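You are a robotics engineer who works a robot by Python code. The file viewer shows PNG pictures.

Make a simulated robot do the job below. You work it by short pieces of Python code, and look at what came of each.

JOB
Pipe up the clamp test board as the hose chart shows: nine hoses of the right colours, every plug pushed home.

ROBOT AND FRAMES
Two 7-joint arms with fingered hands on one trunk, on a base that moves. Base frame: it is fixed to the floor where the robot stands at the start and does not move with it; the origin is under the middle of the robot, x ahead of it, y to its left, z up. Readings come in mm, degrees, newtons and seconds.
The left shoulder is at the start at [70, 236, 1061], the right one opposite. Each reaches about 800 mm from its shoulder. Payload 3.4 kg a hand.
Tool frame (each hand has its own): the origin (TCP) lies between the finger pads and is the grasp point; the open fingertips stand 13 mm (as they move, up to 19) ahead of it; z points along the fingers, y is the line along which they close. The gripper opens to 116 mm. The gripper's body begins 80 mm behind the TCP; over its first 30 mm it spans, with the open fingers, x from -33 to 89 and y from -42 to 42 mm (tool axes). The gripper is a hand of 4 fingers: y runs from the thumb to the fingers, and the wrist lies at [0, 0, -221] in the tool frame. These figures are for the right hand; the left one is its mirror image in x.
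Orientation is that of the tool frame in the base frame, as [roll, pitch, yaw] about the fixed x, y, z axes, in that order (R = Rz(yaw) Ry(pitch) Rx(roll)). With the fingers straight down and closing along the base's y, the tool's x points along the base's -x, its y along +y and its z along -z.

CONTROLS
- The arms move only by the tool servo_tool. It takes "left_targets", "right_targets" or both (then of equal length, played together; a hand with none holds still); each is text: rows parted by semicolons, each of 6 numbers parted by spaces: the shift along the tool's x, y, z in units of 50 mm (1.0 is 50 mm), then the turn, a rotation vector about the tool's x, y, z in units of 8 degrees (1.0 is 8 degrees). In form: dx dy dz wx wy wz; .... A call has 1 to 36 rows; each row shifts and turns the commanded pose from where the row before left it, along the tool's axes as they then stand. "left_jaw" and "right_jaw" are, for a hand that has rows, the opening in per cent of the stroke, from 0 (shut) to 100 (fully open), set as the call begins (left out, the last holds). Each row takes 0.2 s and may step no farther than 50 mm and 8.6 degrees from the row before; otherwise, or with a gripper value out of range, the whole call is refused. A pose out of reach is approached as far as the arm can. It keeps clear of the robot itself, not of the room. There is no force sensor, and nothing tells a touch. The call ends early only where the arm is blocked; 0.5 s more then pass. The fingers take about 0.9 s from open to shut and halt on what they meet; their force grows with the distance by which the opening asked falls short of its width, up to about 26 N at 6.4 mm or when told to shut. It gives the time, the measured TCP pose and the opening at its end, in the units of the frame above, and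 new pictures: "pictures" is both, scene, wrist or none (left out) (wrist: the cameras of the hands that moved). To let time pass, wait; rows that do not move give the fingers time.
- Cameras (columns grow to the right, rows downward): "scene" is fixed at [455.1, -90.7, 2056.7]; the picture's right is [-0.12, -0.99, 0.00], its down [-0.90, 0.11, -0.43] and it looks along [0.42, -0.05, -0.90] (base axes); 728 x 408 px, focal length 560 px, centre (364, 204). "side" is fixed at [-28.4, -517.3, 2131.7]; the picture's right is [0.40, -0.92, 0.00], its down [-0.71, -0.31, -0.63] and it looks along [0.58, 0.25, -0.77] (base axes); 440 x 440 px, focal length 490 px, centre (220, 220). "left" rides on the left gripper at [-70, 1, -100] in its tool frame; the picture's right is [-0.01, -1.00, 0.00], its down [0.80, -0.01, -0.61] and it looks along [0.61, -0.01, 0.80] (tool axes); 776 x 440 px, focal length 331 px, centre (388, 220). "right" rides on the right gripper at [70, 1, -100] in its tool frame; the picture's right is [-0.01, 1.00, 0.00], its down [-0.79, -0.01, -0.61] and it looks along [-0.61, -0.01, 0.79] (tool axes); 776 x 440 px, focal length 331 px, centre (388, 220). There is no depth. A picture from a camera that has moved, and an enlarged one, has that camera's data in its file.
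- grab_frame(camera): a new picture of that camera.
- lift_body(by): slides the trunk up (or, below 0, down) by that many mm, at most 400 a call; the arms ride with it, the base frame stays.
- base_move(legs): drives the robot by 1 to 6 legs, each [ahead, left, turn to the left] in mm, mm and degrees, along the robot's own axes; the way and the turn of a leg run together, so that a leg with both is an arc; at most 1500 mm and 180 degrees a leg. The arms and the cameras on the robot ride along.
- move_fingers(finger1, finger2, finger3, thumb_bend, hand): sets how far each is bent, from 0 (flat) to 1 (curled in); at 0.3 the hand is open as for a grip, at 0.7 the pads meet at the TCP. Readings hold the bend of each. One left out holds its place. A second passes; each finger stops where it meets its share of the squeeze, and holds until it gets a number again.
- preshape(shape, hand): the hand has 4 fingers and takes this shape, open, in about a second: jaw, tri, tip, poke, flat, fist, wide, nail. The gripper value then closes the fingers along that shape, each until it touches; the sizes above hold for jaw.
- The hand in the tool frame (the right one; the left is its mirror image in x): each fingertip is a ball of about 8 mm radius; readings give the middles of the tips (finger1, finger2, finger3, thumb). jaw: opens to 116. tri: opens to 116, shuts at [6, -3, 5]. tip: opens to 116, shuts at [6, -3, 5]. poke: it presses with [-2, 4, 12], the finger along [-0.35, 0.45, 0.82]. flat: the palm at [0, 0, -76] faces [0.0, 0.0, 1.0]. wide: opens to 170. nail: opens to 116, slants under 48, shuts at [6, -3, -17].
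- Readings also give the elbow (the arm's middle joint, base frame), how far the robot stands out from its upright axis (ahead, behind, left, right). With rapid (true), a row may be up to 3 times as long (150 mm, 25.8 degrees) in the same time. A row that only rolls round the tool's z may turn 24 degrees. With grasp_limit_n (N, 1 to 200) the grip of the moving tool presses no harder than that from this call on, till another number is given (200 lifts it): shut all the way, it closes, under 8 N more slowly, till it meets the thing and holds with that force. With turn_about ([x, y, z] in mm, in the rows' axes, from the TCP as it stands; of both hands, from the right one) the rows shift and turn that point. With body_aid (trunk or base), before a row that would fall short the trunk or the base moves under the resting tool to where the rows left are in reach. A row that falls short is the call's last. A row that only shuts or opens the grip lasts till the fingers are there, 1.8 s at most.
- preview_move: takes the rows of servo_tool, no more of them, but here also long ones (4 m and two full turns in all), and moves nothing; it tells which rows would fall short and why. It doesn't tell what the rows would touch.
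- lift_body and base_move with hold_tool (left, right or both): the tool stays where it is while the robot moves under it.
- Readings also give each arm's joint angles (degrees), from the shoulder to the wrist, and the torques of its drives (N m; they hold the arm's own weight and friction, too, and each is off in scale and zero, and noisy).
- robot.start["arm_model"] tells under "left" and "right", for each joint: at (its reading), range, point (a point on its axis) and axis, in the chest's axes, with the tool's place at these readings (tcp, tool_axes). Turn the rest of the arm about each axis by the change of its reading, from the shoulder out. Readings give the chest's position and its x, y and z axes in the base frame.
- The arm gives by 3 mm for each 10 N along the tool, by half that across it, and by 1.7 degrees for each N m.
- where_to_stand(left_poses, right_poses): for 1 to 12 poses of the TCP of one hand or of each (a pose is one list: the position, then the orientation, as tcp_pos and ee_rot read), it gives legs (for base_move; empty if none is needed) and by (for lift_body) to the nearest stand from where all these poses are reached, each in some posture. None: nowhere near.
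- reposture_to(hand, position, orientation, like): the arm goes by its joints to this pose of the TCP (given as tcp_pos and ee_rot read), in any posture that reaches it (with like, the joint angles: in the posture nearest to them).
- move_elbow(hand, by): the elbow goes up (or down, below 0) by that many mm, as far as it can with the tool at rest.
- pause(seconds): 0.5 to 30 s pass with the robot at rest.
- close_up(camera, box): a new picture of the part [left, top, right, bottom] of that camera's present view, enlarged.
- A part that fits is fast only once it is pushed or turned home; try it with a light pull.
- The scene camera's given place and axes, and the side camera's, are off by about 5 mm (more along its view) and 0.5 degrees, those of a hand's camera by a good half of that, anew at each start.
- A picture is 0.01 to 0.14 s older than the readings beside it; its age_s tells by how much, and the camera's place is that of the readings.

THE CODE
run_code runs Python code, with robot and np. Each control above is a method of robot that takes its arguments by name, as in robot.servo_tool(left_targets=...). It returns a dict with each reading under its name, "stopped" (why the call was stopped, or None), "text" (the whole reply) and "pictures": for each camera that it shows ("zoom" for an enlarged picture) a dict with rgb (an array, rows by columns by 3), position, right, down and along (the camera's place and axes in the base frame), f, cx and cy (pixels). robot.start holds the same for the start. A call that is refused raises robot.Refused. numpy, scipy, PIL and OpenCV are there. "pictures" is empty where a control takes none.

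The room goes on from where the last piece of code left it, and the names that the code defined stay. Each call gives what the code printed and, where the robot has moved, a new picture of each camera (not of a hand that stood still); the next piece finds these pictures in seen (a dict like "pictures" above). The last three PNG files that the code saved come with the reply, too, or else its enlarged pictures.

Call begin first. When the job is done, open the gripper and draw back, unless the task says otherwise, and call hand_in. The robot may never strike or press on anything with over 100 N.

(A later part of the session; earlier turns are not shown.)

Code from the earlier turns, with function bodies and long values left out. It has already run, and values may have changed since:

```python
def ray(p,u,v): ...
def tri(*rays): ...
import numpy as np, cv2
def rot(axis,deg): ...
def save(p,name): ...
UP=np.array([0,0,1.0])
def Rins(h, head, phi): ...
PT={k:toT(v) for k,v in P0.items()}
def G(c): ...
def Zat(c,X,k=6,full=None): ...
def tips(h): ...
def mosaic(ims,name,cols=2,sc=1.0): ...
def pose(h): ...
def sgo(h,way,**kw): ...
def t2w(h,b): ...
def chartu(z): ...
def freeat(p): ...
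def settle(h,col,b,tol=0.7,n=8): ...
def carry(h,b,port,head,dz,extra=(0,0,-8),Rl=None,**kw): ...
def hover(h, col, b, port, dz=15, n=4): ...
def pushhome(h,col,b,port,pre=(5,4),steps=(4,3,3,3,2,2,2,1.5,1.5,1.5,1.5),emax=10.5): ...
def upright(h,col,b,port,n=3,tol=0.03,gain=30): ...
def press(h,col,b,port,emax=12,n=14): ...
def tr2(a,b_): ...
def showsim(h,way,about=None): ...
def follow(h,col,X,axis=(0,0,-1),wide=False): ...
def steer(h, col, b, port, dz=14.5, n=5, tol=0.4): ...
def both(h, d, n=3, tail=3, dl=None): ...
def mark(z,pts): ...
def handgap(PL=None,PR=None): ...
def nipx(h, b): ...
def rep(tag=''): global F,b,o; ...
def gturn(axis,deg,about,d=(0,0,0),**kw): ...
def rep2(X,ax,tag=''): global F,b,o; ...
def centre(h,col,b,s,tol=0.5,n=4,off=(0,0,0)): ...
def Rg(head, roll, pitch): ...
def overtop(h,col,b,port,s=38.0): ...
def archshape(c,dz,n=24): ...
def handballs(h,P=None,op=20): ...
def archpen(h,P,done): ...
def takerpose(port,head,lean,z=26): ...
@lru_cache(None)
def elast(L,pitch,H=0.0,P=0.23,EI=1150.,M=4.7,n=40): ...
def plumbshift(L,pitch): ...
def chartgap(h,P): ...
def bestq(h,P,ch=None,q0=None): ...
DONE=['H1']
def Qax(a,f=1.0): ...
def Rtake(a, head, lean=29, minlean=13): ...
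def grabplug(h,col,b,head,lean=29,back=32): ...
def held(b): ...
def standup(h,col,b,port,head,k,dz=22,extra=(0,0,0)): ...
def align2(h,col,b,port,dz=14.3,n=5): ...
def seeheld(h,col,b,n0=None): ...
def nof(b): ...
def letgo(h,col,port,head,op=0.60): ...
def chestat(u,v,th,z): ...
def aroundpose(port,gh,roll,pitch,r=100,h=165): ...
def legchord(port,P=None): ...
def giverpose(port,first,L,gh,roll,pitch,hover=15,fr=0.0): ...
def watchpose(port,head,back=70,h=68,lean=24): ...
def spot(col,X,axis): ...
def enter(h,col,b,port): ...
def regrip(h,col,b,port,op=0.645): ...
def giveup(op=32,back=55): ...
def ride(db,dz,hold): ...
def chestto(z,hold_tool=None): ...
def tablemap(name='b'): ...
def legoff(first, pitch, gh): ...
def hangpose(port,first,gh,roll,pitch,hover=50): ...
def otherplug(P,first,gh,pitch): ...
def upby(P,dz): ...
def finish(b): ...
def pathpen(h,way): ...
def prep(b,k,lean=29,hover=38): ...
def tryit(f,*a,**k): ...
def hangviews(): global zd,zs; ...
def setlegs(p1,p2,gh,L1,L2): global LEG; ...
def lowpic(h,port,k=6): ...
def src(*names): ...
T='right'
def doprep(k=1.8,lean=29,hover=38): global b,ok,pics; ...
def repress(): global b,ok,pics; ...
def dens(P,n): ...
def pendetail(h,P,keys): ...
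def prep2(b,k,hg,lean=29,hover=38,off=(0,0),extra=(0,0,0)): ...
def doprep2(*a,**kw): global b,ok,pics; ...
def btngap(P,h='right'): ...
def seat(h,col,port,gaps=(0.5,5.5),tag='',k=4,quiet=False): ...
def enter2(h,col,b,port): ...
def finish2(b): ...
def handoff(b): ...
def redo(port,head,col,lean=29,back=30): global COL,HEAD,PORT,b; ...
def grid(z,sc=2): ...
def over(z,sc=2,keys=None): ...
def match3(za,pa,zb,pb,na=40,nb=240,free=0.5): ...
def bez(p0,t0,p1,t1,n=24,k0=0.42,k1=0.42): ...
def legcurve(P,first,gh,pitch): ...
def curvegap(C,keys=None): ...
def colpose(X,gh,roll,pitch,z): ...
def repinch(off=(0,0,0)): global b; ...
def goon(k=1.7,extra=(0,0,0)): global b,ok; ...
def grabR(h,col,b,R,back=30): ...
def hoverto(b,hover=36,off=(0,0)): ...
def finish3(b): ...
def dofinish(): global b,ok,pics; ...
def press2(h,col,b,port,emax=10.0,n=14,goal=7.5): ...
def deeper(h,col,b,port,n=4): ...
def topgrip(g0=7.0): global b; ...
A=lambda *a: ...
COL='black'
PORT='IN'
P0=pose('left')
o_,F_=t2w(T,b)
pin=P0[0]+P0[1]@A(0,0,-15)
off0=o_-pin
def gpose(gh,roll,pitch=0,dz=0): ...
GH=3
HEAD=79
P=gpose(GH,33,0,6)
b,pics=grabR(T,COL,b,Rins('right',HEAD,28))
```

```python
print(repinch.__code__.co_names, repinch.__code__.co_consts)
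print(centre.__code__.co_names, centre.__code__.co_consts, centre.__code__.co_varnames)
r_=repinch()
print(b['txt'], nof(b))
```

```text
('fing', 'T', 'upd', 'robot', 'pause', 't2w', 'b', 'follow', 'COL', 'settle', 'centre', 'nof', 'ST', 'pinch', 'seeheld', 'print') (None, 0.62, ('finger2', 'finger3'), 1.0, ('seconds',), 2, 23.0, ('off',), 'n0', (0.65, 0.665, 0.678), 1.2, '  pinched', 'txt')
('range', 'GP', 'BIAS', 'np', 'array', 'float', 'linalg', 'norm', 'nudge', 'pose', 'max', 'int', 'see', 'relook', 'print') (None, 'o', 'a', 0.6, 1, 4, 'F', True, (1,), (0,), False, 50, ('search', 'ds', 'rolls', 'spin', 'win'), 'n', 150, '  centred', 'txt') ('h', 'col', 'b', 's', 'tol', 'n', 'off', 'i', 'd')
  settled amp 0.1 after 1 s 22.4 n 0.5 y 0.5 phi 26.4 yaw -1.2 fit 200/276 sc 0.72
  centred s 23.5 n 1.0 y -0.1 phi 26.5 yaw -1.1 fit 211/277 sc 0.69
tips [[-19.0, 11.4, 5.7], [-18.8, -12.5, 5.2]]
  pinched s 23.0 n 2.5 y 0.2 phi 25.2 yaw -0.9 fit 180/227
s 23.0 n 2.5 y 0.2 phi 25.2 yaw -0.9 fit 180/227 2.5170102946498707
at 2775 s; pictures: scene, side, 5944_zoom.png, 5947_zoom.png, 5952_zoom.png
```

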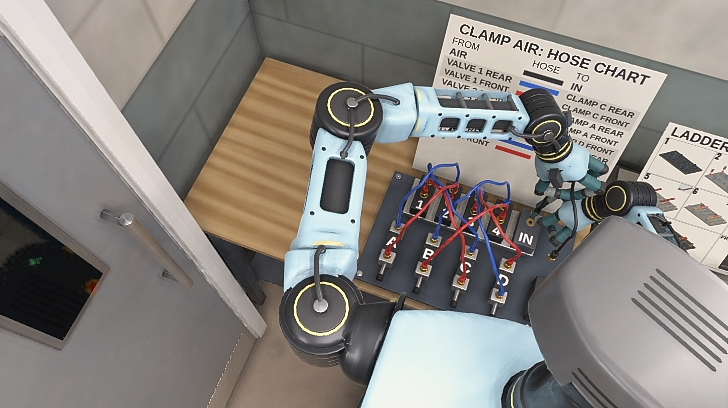

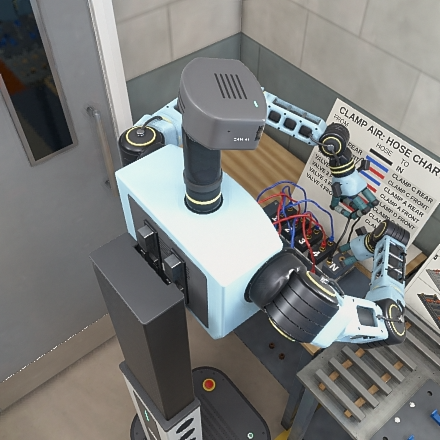

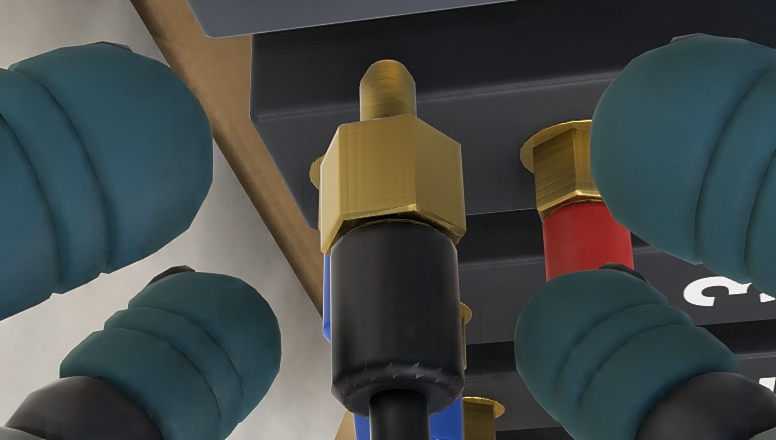

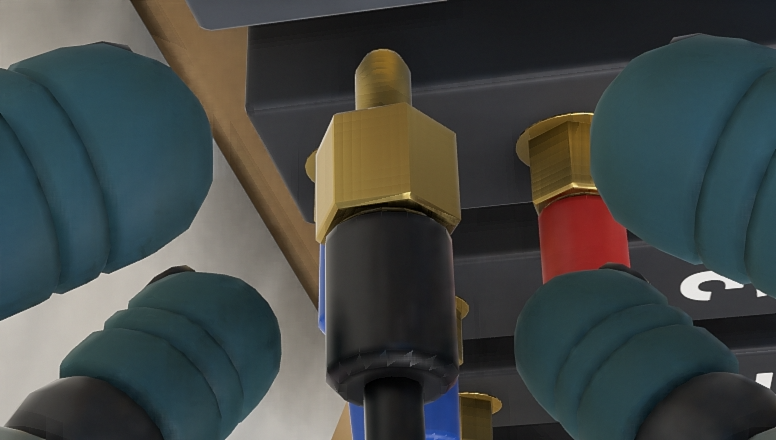

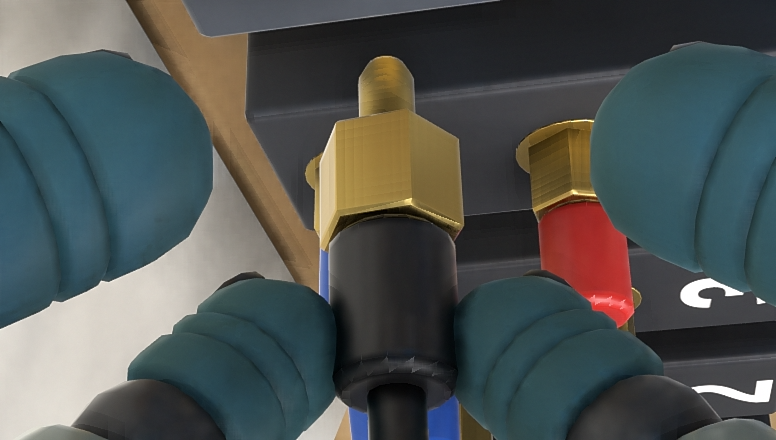

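```python
goon(1.5,extra=(10,7,3))
print(handgap(), chartgap('right',pose('right')), archpen('left',pose('left'),['H6','H7','H8']))
```

```text
shift [2.  3.8 1.2] handgap (24.0, 12, 6) arches {'H1': 110, 'H2': 158, 'H3': 171, 'H4': 163, 'H6': 44, 'H5': 112, 'H7': 54, 'H8': 48}
  stood s 23.1 n 2.1 y 0.2 phi 25.2 yaw -0.8 fit 173/226 [-0.001, 0.002, -1.0]
   s 23.4 n 1.6 y 0.2 phi 25.6 yaw -0.8 fit 176/224 | tip [-1.   0.2 10.7] axis [-0.001, -0.005] 120
   s 23.2 n 2.0 y 0.1 phi 25.1 yaw -0.6 fit 179/225 | tip [-0.4  0.4  5.3] axis [-0.002, 0.005] 107
   s 23.3 n 1.4 y 0.2 phi 25.8 yaw -0.8 fit 178/221 | tip [0.3 0.3 3.6] axis [-0.003, -0.008] 107
ok True
(25.0, 12, 6) 41 {'H6': 42, 'H7': 77, 'H8': 79}
at 2779 s; pictures: scene, right, left, side, a.png
```

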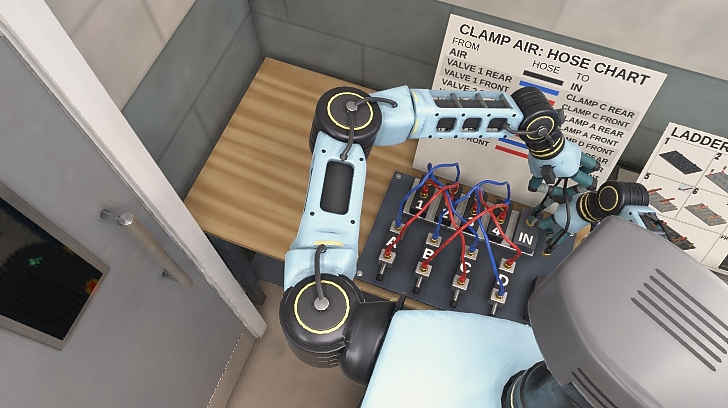

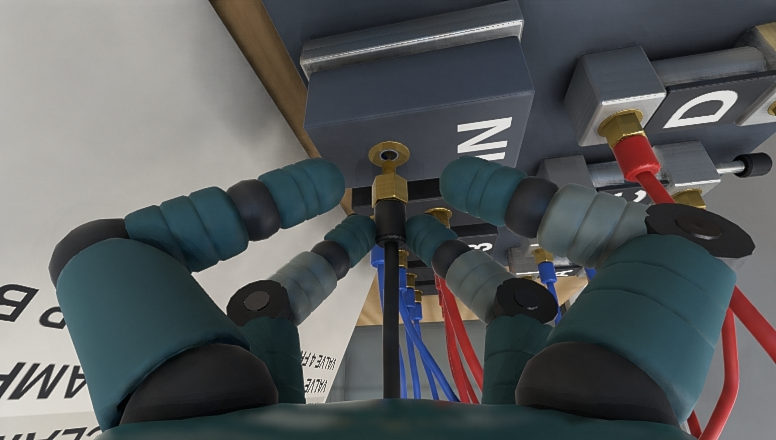

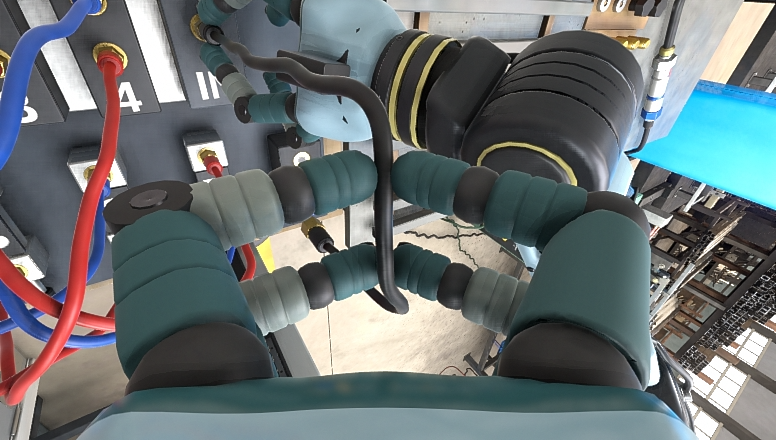

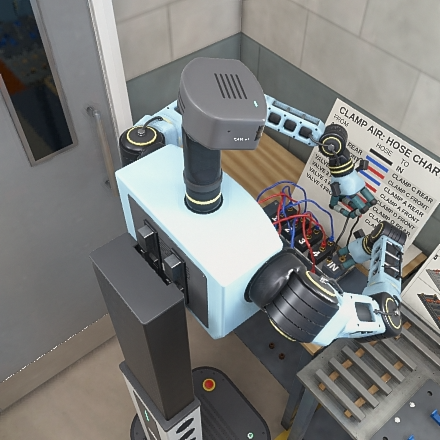

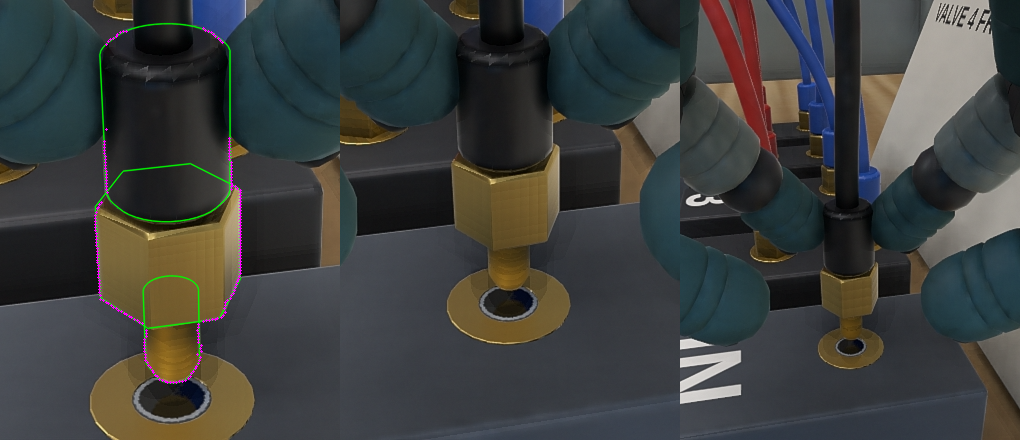

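```python
dofinish()
print(handgap())
```

```text
in s 22.6 n 1.4 y 1.4 fit 184/231 gap 9.1 lat 1.4 [0.025, -0.031] 98 e [ 0.5 -1.3  0.5] [[10.9, 4.9], [-11.4, 5.1]]
 tight s 22.5 n 0.9 y 1.2 fit 183/222 gap 8.5 lat 0.3 [0.022, -0.038] 96 e [ 0.5 -1.3  0.5] [[11.0, 3.1], [-11.4, 5.1]]
 in s 21.1 n 0.4 y 0.8 fit 155/198 gap 8.6 lat 0.8 [-0.02, -0.053] 98 e [ 1.3 -0.1  1.2] [[8.6, 6.0], [-9.4, 7.0]]
 in s 19.6 n -0.2 y 1.4 fit 162/195 gap 7.9 lat 0.7 [0.02, -0.054] 96 e [ 1.  -0.1  1.1] [[11.7, 4.1], [-11.2, 4.5]]
 in s 18.1 n 0.3 y -0.2 fit 161/190 gap 7.4 lat 0.3 [-0.046, -0.004] 93 e [1.  0.6 1.5] [[9.1, 5.1], [-11.2, 5.5]]
 in s 15.2 n 0.2 y -0.9 fit 147/170 gap 6.9 lat 0.2 [-0.046, -0.023] 93 e [ 1.6  0.6 -0.2] [[7.9, 4.7], [-11.2, 5.5]]
 in s 15.7 n -1.6 y -0.4 fit 132/163 gap 5.4 lat 0.7 [-0.058, -0.047] 90 e [0.7 0.4 1.8] [[7.9, 4.7], [-11.2, 5.5]]
 over s 37.0 n 0.7 y 1.1 fit 244/282 gap 6.0 lat 0.1 [0.028, -0.003] 85 e [0.  0.  0.5] [[9.6, 5.1], [-9.4, 4.4]]
-3.0 s 36.6 n 0.2 y 0.6 fit 236/265 gap 5.8 lat 0.1 [0.023, -0.011] 85 e [1.1 0.4 4. ] [[8.3, 6.1], [-9.3, 5.4]]
-3.0 s 35.4 n 0.4 y 0.3 fit 220/253 gap 4.7 lat 0.1 [-0.0, -0.042] 84 e [0.  2.1 3.8] [[9.0, 5.2], [-9.0, 4.3]]
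-3.0 s 35.1 n 0.3 y 0.3 fit 244/263 gap 3.8 lat 0.3 [-0.0, -0.045] 82 e [1.2 1.9 5.9] [[9.0, 5.2], [-9.0, 4.3]]
-2.0 s 35.5 n 0.2 y 0.2 fit 238/263 gap 1.0 lat 0.2 [-0.003, -0.057] 80 e [1.6 2.5 4.9] [[9.0, 5.2], [-9.0, 4.3]]
-2.0 s 35.0 n 1.1 y 0.2 fit 219/252 gap 0.0 lat 0.3 [-0.01, -0.014] 80 e [1.7 2.3 5.9] [[9.0, 5.2], [-9.0, 4.3]]
-2.0 s 35.2 n 0.3 y 0.8 fit 234/249 gap -0.1 lat 0.2 [0.005, -0.022] 80 e [1.1 1.9 8.3] [[9.9, 4.4], [-9.0, 4.3]]
ok True
(26.0, 12, 6)
at 2802 s; pictures: scene, right, left, side, a.png
```

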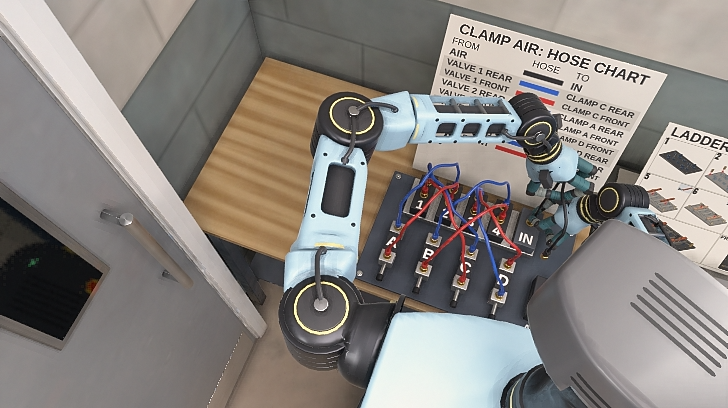

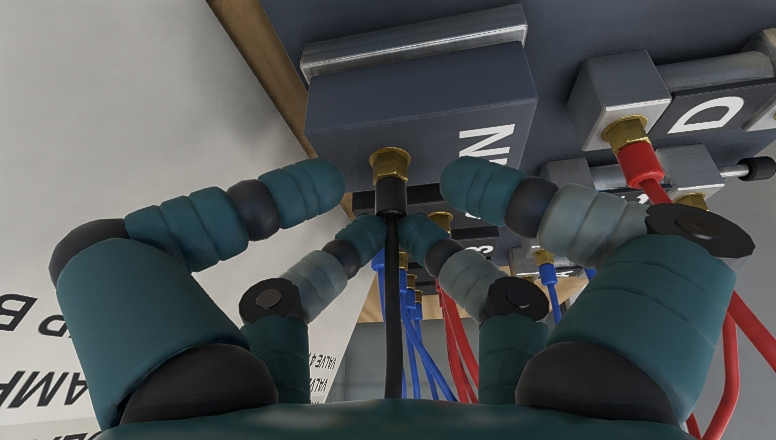

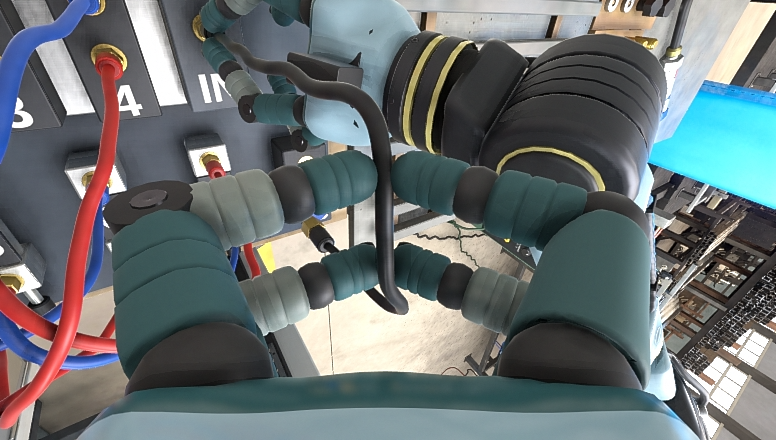

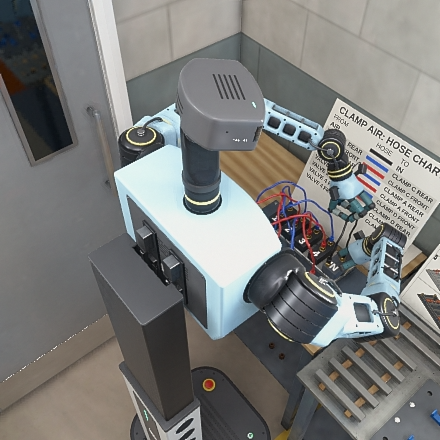

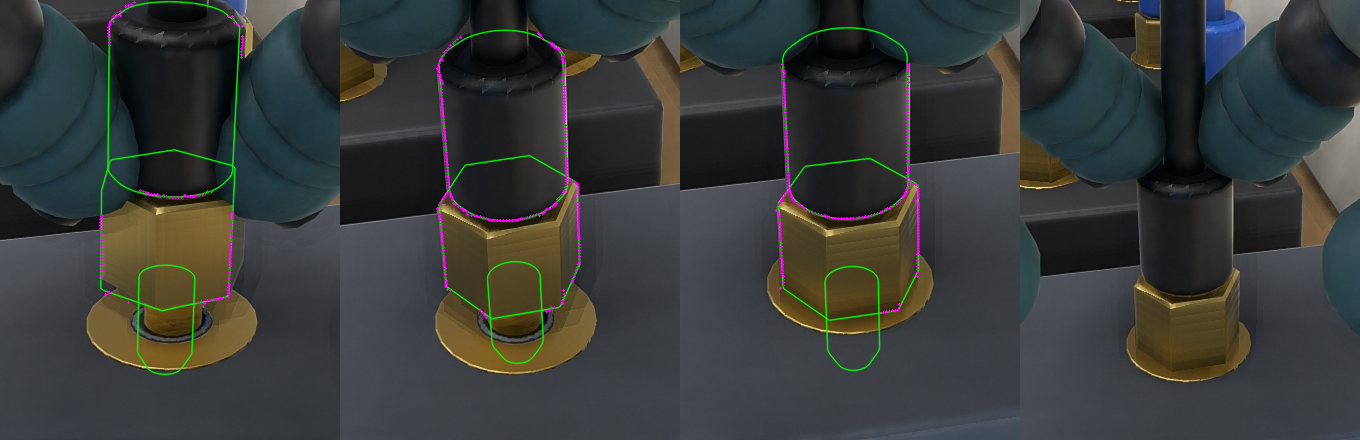

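```python
b=letgo(T,COL,PORT,HEAD)
W=watchpose('IN',HEAD,60,56,29)
print(handgap(PR=W))
sgo('right',[W])
lowpic('right','IN')
print(pose('left'), legchord('IN'))
```

```text
free s 38.7 n -0.6 y 0.1 fit 233/268 gap -0.2 lat 0.2 [0.005, -0.015] 82 e [1.8 1.3 1.6] [[23.1, 4.1], [-21.7, 5.1]]
(74.0, 13, 9)
IN elev 29.4 px/mm 9.2
(array([1011.9,  -62.5, 1132.9]), array([[-1. , -0. ,  0. ],
       [-0.1,  0.8, -0.5],
       [-0. , -0.5, -0.8]])) 203.31214800435635
at 2809 s; pictures: scene, right, side, 6054_zoom.png, 6063_zoom.png
```

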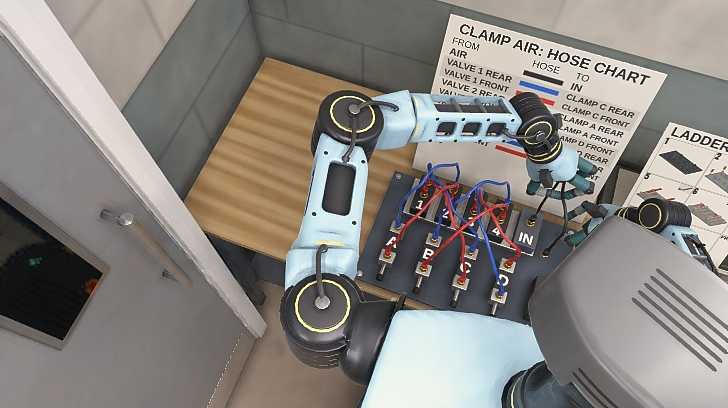

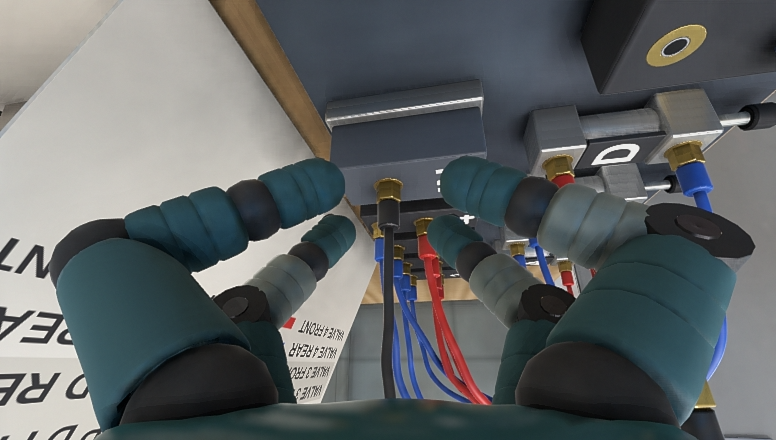

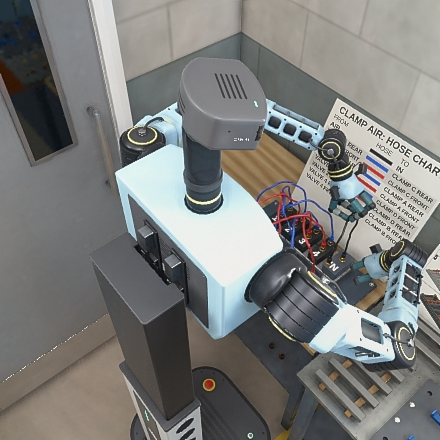

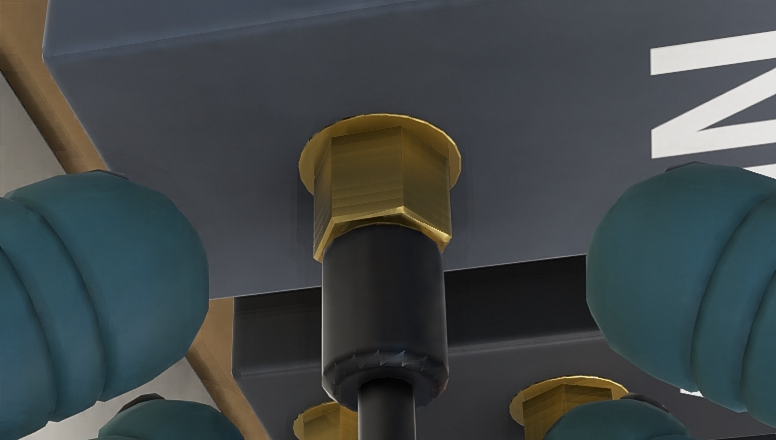

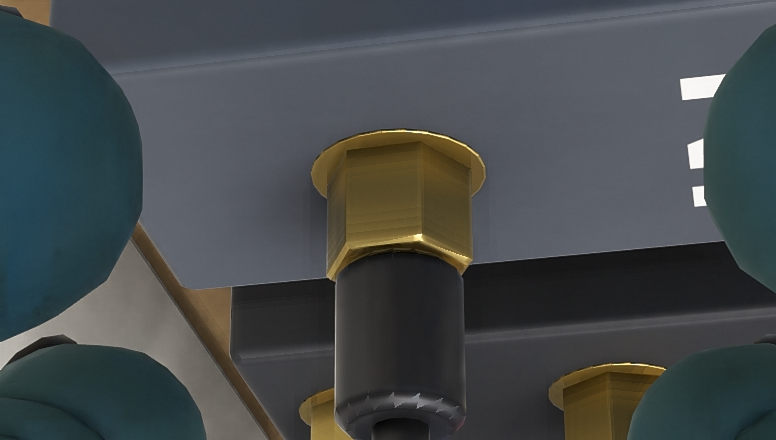

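```python
zr=G('right'); zsn=G('scene'); zl=G('left')
X=tri(ray(zr,706,404),ray(zl,308,224)); print(X)
print(tri(ray(zsn,545,254),ray(zl,308,224)))
zz_=Zat('left',X[0],3); save(zz_,'a')
zz2=Zat('scene',X[0]+[30,0,40],5); save(zz2,'b')
P0=pose('left'); d=PT['AIR']+[0,0,45]-X[0]; print(d)
PLn=(P0[0]+d,P0[1]); print(PLn[0],legchord('IN',PLn),archpen('left',PLn,['H5','H6','H7','H8']),bestq('left',PLn),handgap(PLn,takerpose('AIR',75,28,56)),handgap(PLn,pose('right')))
```

```text
(array([ 924.2,  -70.6, 1027. ]), [5.821854684823334, 5.821854684823283])
(array([ 927.8,  -69.8, 1023.1]), [1.5766607274063869, 1.5766607274063174])
[-11.6 -44.5 -81.1]
[1000.4 -107.  1051.8] 135.09501645171164 {'H5': 72, 'H6': 21, 'H7': 63, 'H8': 56} (35, [68, 12, -91, 70, -90, 48, -35], [824.0, 256.0, 1314.0]) (56.0, 16, 9) (-7.0, 12, 9)
at 2810 s; pictures: a.png, b.png
```

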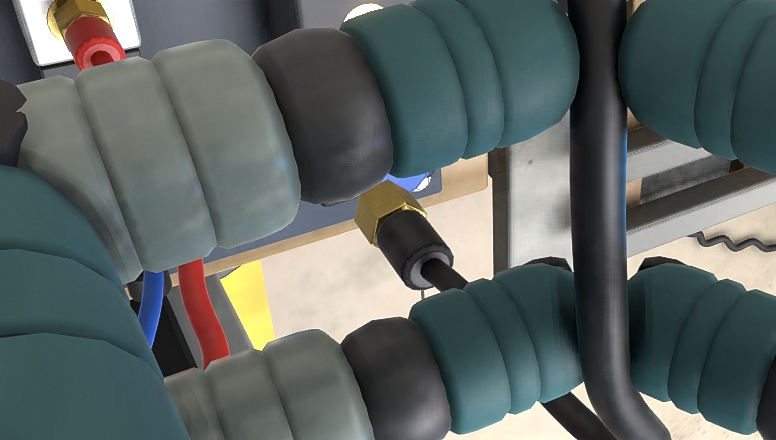

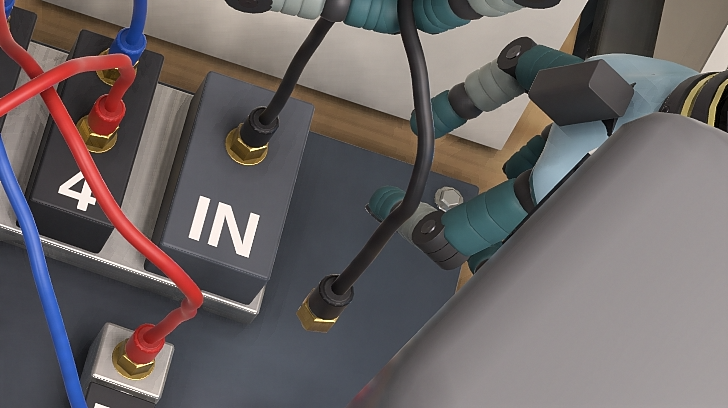

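```python
Xn=A(926,-70,1025)
setlegs((PT['IN'],[0,0]),(Xn,[0,0]),GH,222,135)
for gh in (3,15,28):
  for roll in (10,20):
    for pitch in (0,20,30,40):
        P=hangpose('AIR',0,gh,roll,pitch,45); P2=upby(P,-42)
        print(gh,roll,pitch,np.round(P[0]),'chord',round(legchord('IN',P)),round(legchord('IN',P2)),'H6',archpen('left',P2,['H6'])['H6'],'q',bestq('left',P)[0],'hg',handgap(P,takerpose('AIR',78,28,66))[0],handgap(P2,takerpose('AIR',78,28,38))[0],'chart',chartgap('left',P2))
print([chartu(z) for z in (900,950,1000,1050,1100,1150)])
```

```text
[[13.0, 9.0, -232.0], [-67.0, -9.0, -118.0]] [0 0] [0 0]
3 10 0 [1011. -101. 1078.] chord 159 120 H6 31 q 19 hg 63.0 56.0 chart 103
3 10 20 [ 995. -104. 1103.] chord 192 153 H6 21 q 26 hg 42.0 36.0 chart 163
3 10 30 [ 986. -106. 1114.] chord 208 169 H6 23 q 26 hg 29.0 26.0 chart 180
3 10 40 [ 975. -108. 1125.] chord 223 185 H6 28 q 23 hg 18.0 18.0 chart 198
3 20 0 [1011. -103. 1078.] chord 159 120 H6 30 q 27 hg 65.0 61.0 chart 103
3 20 20 [ 995. -106. 1104.] chord 192 153 H6 16 q 34 hg 45.0 38.0 chart 161
3 20 30 [ 986. -108. 1115.] chord 208 169 H6 15 q 32 hg 33.0 29.0 chart 178
3 20 40 [ 975. -110. 1125.] chord 223 185 H6 19 q 20 hg 23.0 20.0 chart 196
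15 10 0 [1006.  -81. 1078.] chord 153 113 H6 10 q 25 hg 70.0 65.0 chart 114
15 10 20 [ 991.  -87. 1103.] chord 188 148 H6 10 q 27 hg 50.0 42.0 chart 167
15 10 30 [ 982.  -91. 1114.] chord 205 165 H6 20 q 24 hg 39.0 31.0 chart 184
15 10 40 [ 972.  -95. 1125.] chord 221 182 H6 31 q 19 hg 26.0 22.0 chart 201
15 20 0 [1006.  -83. 1078.] chord 153 113 H6 9 q 33 hg 71.0 69.0 chart 116
15 20 20 [ 992.  -89. 1104.] chord 188 148 H6 2 q 34 hg 51.0 44.0 chart 168
15 20 30 [ 983.  -93. 1115.] chord 205 165 H6 10 q 30 hg 42.0 33.0 chart 185
15 20 40 [ 972.  -97. 1125.] chord 221 182 H6 20 q 22 hg 28.0 24.0 chart 201
28 10 0 [ 995.  -61. 1078.] chord 153 112 H6 -13 q 31 hg 76.0 73.0 chart 132
28 10 20 [ 983.  -70. 1103.] chord 188 148 H6 4 q 26 hg 56.0 48.0 chart 171
28 10 30 [ 975.  -76. 1114.] chord 204 165 H6 20 q 21 hg 46.0 37.0 chart 188
28 10 40 [ 966.  -83. 1125.] chord 220 182 H6 37 q 16 hg 33.0 27.0 chart 205
28 20 0 [ 996.  -62. 1078.] chord 153 112 H6 -10 q 38 hg 78.0 75.0 chart 138
28 20 20 [ 984.  -72. 1104.] chord 188 148 H6 -5 q 33 hg 57.0 49.0 chart 175
28 20 30 [ 976.  -78. 1115.] chord 204 165 H6 9 q 27 hg 47.0 38.0 chart 191
28 20 40 [ 967.  -85. 1125.] chord 220 182 H6 26 q 21 hg 35.0 28.0 chart 207
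[1125.28, 1143.28, 1161.28, 1179.28, 1197.28, 1215.28]
at 2810 s; pictures: none, as the robot has not moved
```

```python
PORT='AIR'; HEAD=78; GH=5
W=watchpose('AIR',HEAD,75,68,24); print(W[0],btngap(W))
wayR=[(A(1005,-205,1000),Rins('right',79,26)),(A(900,-225,1000),Rins('right',78,25)),W]
showsim('right',wayR); print([btngap(w) for w in wayR])
sgo('right',wayR,step=15)
PL=hangpose('AIR',0,GH,12,20,48)
P0=pose('left')
print([round(legchord('IN',(P0[0]+(PL[0]-P0[0])*f,PL[1]))) for f in (0,.5,1)], handgap(PL,W))
showsim('left',[PL])
```

```text
[ 893.  -207.4  965.7] (68.5, 25)
right q [14, 55, -45, 105, 67, -59, -136] margin 24 err 0 elb [ 633. -460. 1257.] wr [ 874. -296. 1168.] | every row is in reach
[(146.5, 24), (106.1, 25), (68.5, 25)]
[211, 201, 194] (79.0, 15, 9)
left q [97, 1, -118, 86, -103, 51, 7] margin 24 err 0 elb [ 845.  202. 1443.] wr [ 917.  -62. 1310.] | every row is in reach
at 2815 s; pictures: scene, right, side
```

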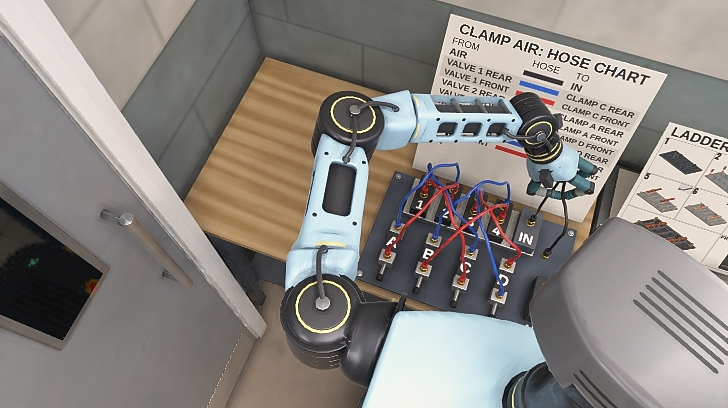

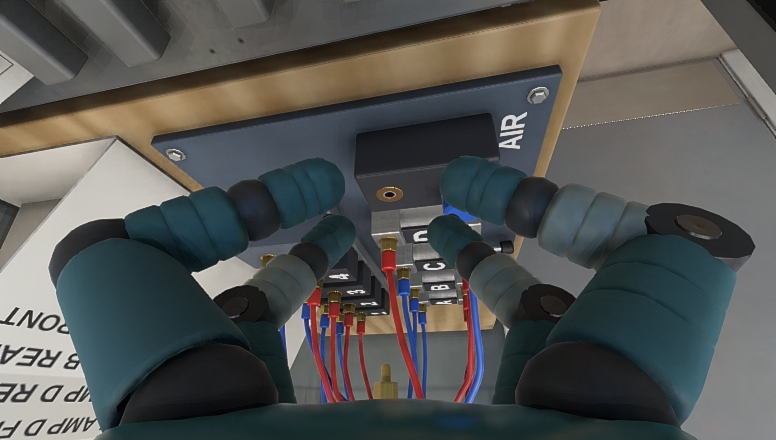

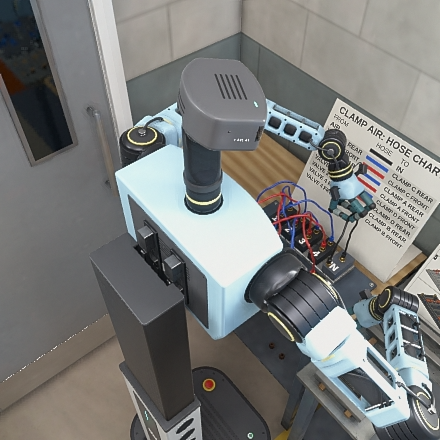

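```python
sgo('left',[(A(1006,-78,1112),Rg(4,26,6)),PL],step=8,astep=3)
robot.pause(seconds=1.5)
tips('left')
b=follow(T,COL,PT[PORT]+[0,0,48],(0,0,-1),wide=True); print(b['txt'])
b=settle(T,COL,b); print(b['txt'], t2w(T,b)[0]-PT[PORT], t2w(T,b)[1][:,2].round(3))
mosaic([b['pic']],'a',1)
```

```text
bend [0.74, 0.75, 0.75, 0.52] tips [[-18.6, 10.3, -17.0], [19.0, 7.4, -18.1], [19.1, -8.2, -17.8], [-18.7, -8.8, -16.6]]
s 2.8 n -82.5 y -6.4 phi 23.6 yaw -0.6 fit 97/119 sc 0.29
  settled amp 0.3 after 0 s -2.8 n -80.6 y -6.3 phi 25.2 yaw -0.3 fit 181/218 sc 0.72
s -2.8 n -80.6 y -6.3 phi 25.2 yaw -0.3 fit 181/218 sc 0.72 [ 6.9  2.4 69.8] [ 0. -0. -1.]
at 2821 s; pictures: scene, left, side, a.png
```

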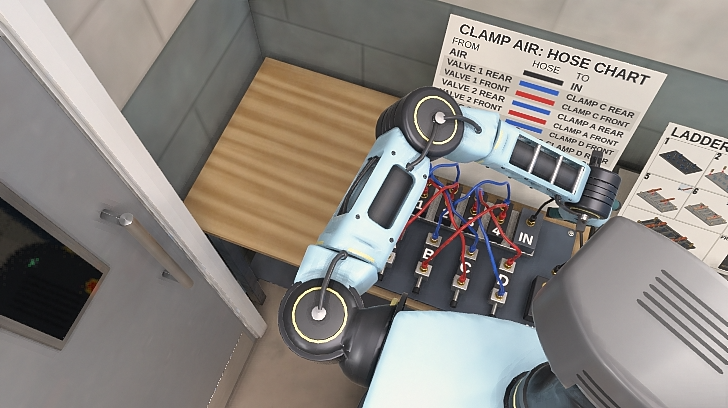

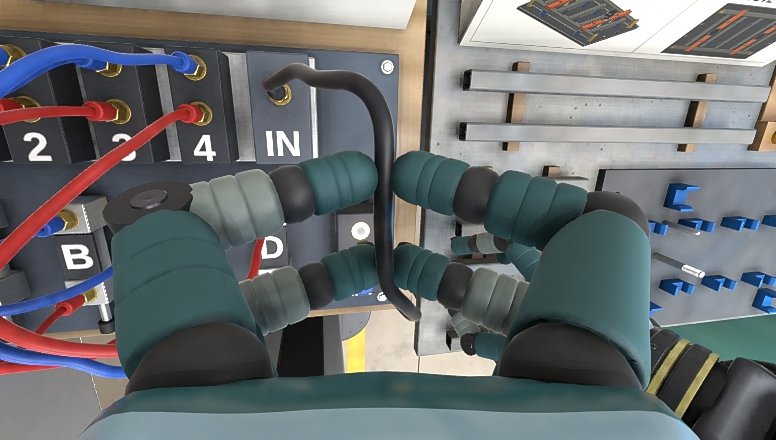

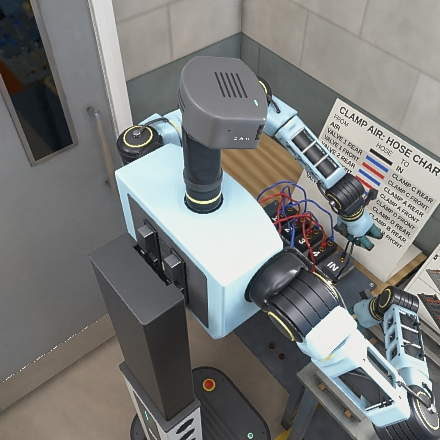

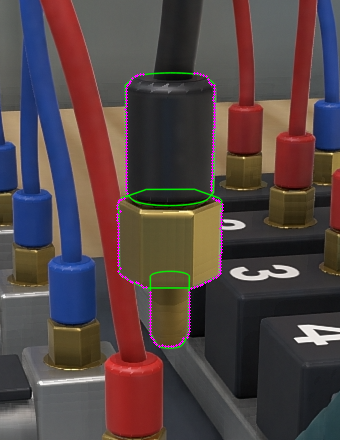

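```python
P0=pose('left'); o_,F_=t2w(T,b)
P1=(P0[0]+PT[PORT]+[0,0,35]-o_,P0[1]); P2=upby(P1,-33)
for head in (70,78,85):
    print(head,handgap(P1,takerpose('AIR',head,28,56)),handgap(P2,takerpose('AIR',head,28,38)),btngap(takerpose('AIR',head,28,26)),btngap(takerpose('AIR',head,28,16)),bestq('right',takerpose('AIR',head,28,26))[0])
print(P1[0],archpen('left',P1,['H5','H6','H7','H8']),archpen('left',P2,['H5','H6','H7','H8']),legchord('IN',P2))
```

```text
70 (32.0, 15, 9) (26.0, 15, 9) (12.3, 25) (3.7, 24) 47
78 (27.0, 15, 9) (21.0, 15, 9) (11.3, 25) (3.7, 24) 41
85 (24.0, 15, 9) (17.0, 15, 9) (10.9, 25) (4.1, 24) 31
[ 989.  -104.3 1070.8] {'H5': 74, 'H6': 23, 'H7': 90, 'H8': 82} {'H5': 69, 'H6': 8, 'H7': 80, 'H8': 67} 133.82805043539534
at 2821 s; pictures: none, as the robot has not moved
```

```python
HEAD=74
b=hoverto(b,35,(0,0))
b,pics=grabR(T,COL,b,Rins('right',HEAD,27))
print(b['txt'], nof(b))
mosaic(pics,'a',4)
tips('left'); print(handgap(), btngap(pose('right')))
```

```text
settled amp 0.3 after 0 s 32.3 n -91.6 y 7.7 phi 25.3 yaw -0.4 fit 143/175 sc 0.69
  now at [-4.3 15.3 34.2] [0.003, -0.022, -1.0]
  handgap (31.0, 15, 4) arches {'H1': 147, 'H2': 146, 'H3': 267, 'H4': 248, 'H6': 66, 'H5': 67, 'H7': 166, 'H8': 147}
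  settled amp 0.1 after 0 s 20.7 n -28.9 y -0.0 phi 27.5 yaw -0.1 fit 186/242 sc 0.72
  settled amp 0.2 after 0 s 21.1 n -3.4 y -0.1 phi 27.7 yaw -0.1 fit 206/275 sc 0.70
  centred s 22.9 n 0.7 y -0.3 phi 27.4 yaw -0.1 fit 212/278 sc 0.67
tips [[-19.4, 12.2, 6.7], [-19.4, -13.0, 5.4]]
  pinched s 23.8 n 0.7 y -0.3 phi 27.5 yaw -9.2 fit 156/221 sc 0.62 [0.151, -0.053, -0.987]
s 23.8 n 0.7 y -0.3 phi 27.5 yaw -9.2 fit 156/221 sc 0.62 0.6969070957186926
bend [0.74, 0.75, 0.75, 0.52] tips [[-18.6, 10.3, -17.0], [19.0, 7.4, -18.1], [19.1, -8.2, -17.8], [-18.7, -8.8, -16.6]]
(31.0, 15, 4) (33.2, 21)
at 2838 s; pictures: scene, right, left, side, a.png
```

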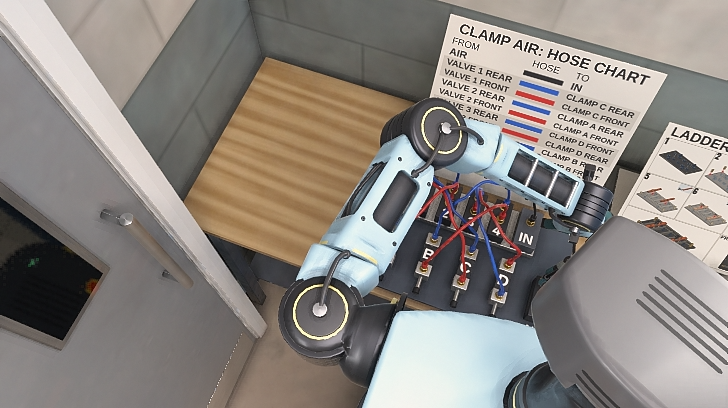

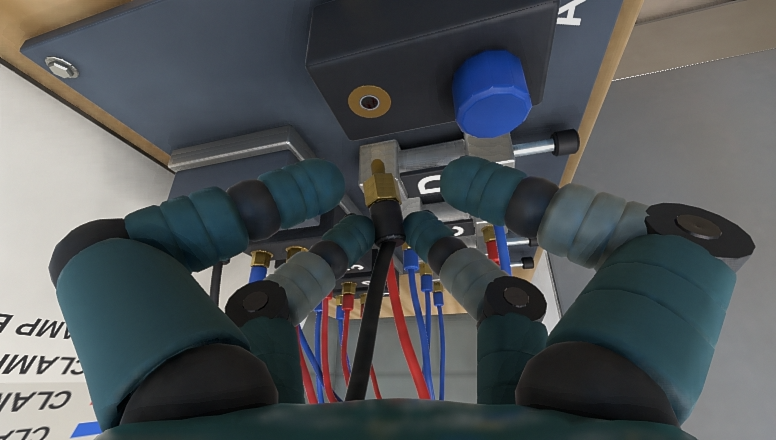

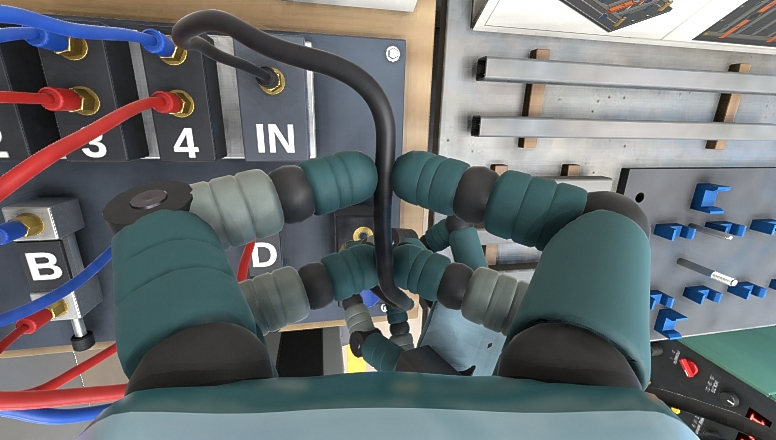

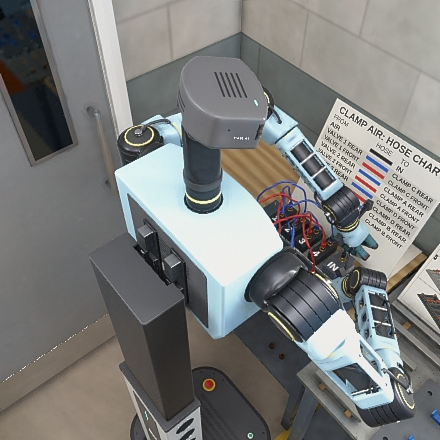

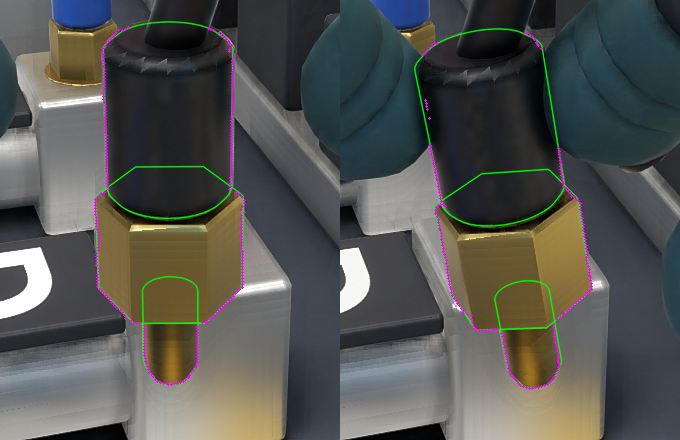

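```python
r_=repinch()
print(b['txt'], nof(b), t2w(T,b)[0]-PT[PORT])
```

```text
settled amp 0.2 after 0 s 22.9 n 1.1 y -0.3 phi 27.4 yaw -0.1 fit 229/280 sc 0.56
  centred s 22.9 n 1.1 y -0.3 phi 27.4 yaw -0.1 fit 229/280 sc 0.56
tips [[-18.9, 12.9, 5.6], [-18.6, -13.7, 4.6]]
  pinched s 22.4 n 1.9 y 0.8 phi 27.2 yaw 0.8 fit 171/225
s 22.4 n 1.9 y 0.8 phi 27.2 yaw 0.8 fit 171/225 1.9248088839399229 [-5.6 14.4 33.9]
at 2846 s; pictures: scene, side, 6134_zoom.png, 6136_zoom.png, 6141_zoom.png
```

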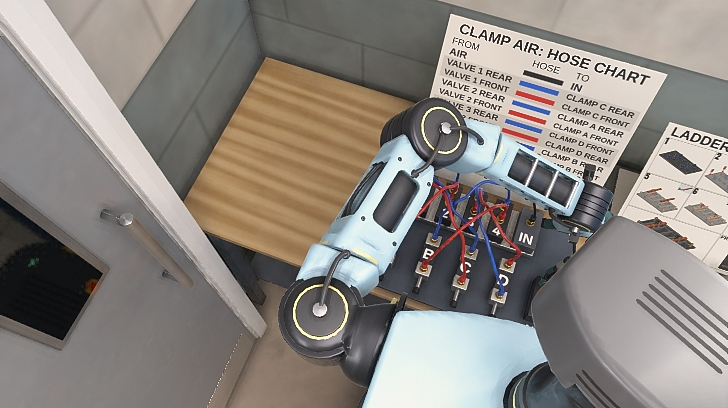

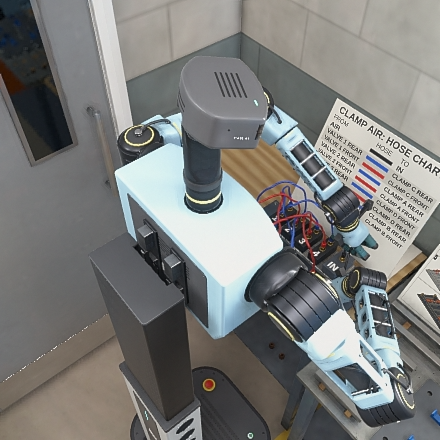

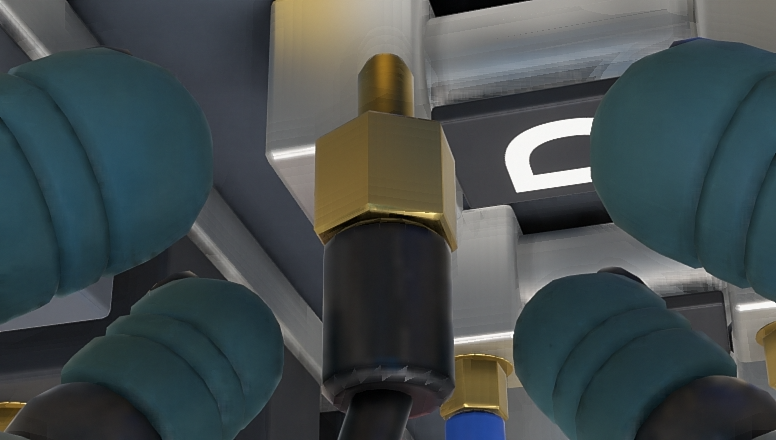

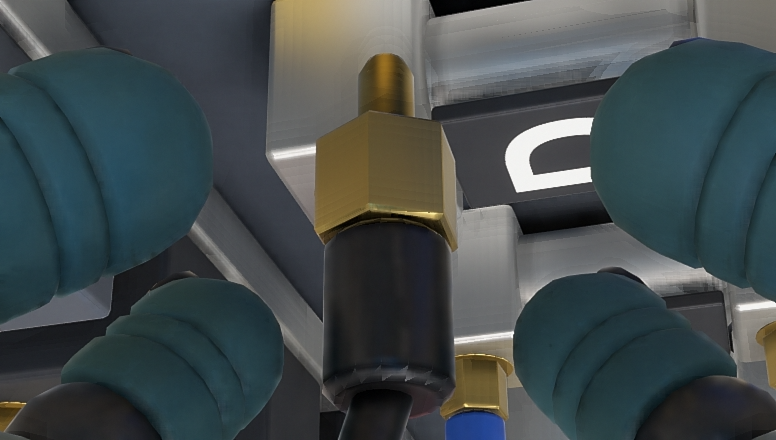

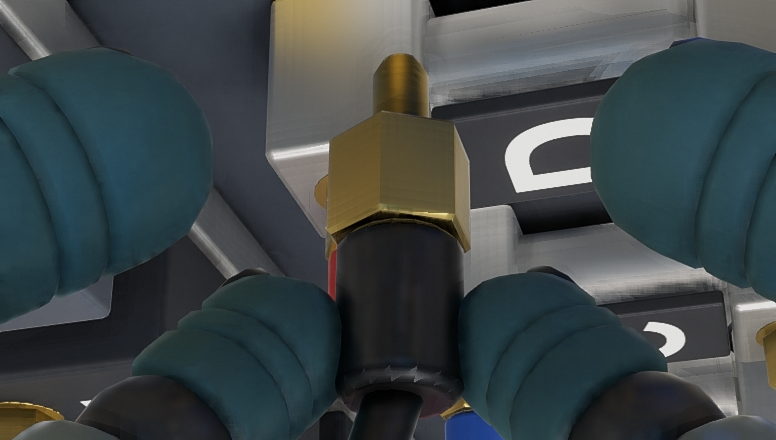

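```python
goon(1.5,extra=(-9,3,4))
print(handgap(), btngap(pose('right')), archpen('left',pose('left'),['H6','H7','H8']))
```

```text
shift [-1.3  0.1  0.4] handgap (27.0, 15, 4) arches {'H1': 159, 'H2': 161, 'H3': 277, 'H4': 260, 'H6': 79, 'H5': 80, 'H7': 175, 'H8': 155}
  stood s 22.4 n 1.7 y 0.8 phi 28.0 yaw 0.9 fit 159/204 [-0.003, -0.012, -1.0]
   s 22.4 n 1.7 y 0.8 phi 27.9 yaw 0.9 fit 163/206 | tip [-0.5  0.4 10.5] axis [-0.002, -0.011] 120
   s 22.2 n 2.0 y 0.8 phi 27.7 yaw 0.8 fit 164/214 | tip [-0.   0.3  4.3] axis [0.0, -0.009] 106
ok True
(28.0, 15, 4) (20.1, 25) {'H6': 23, 'H7': 96, 'H8': 85}
at 2849 s; pictures: scene, right, left, side, a.png
```

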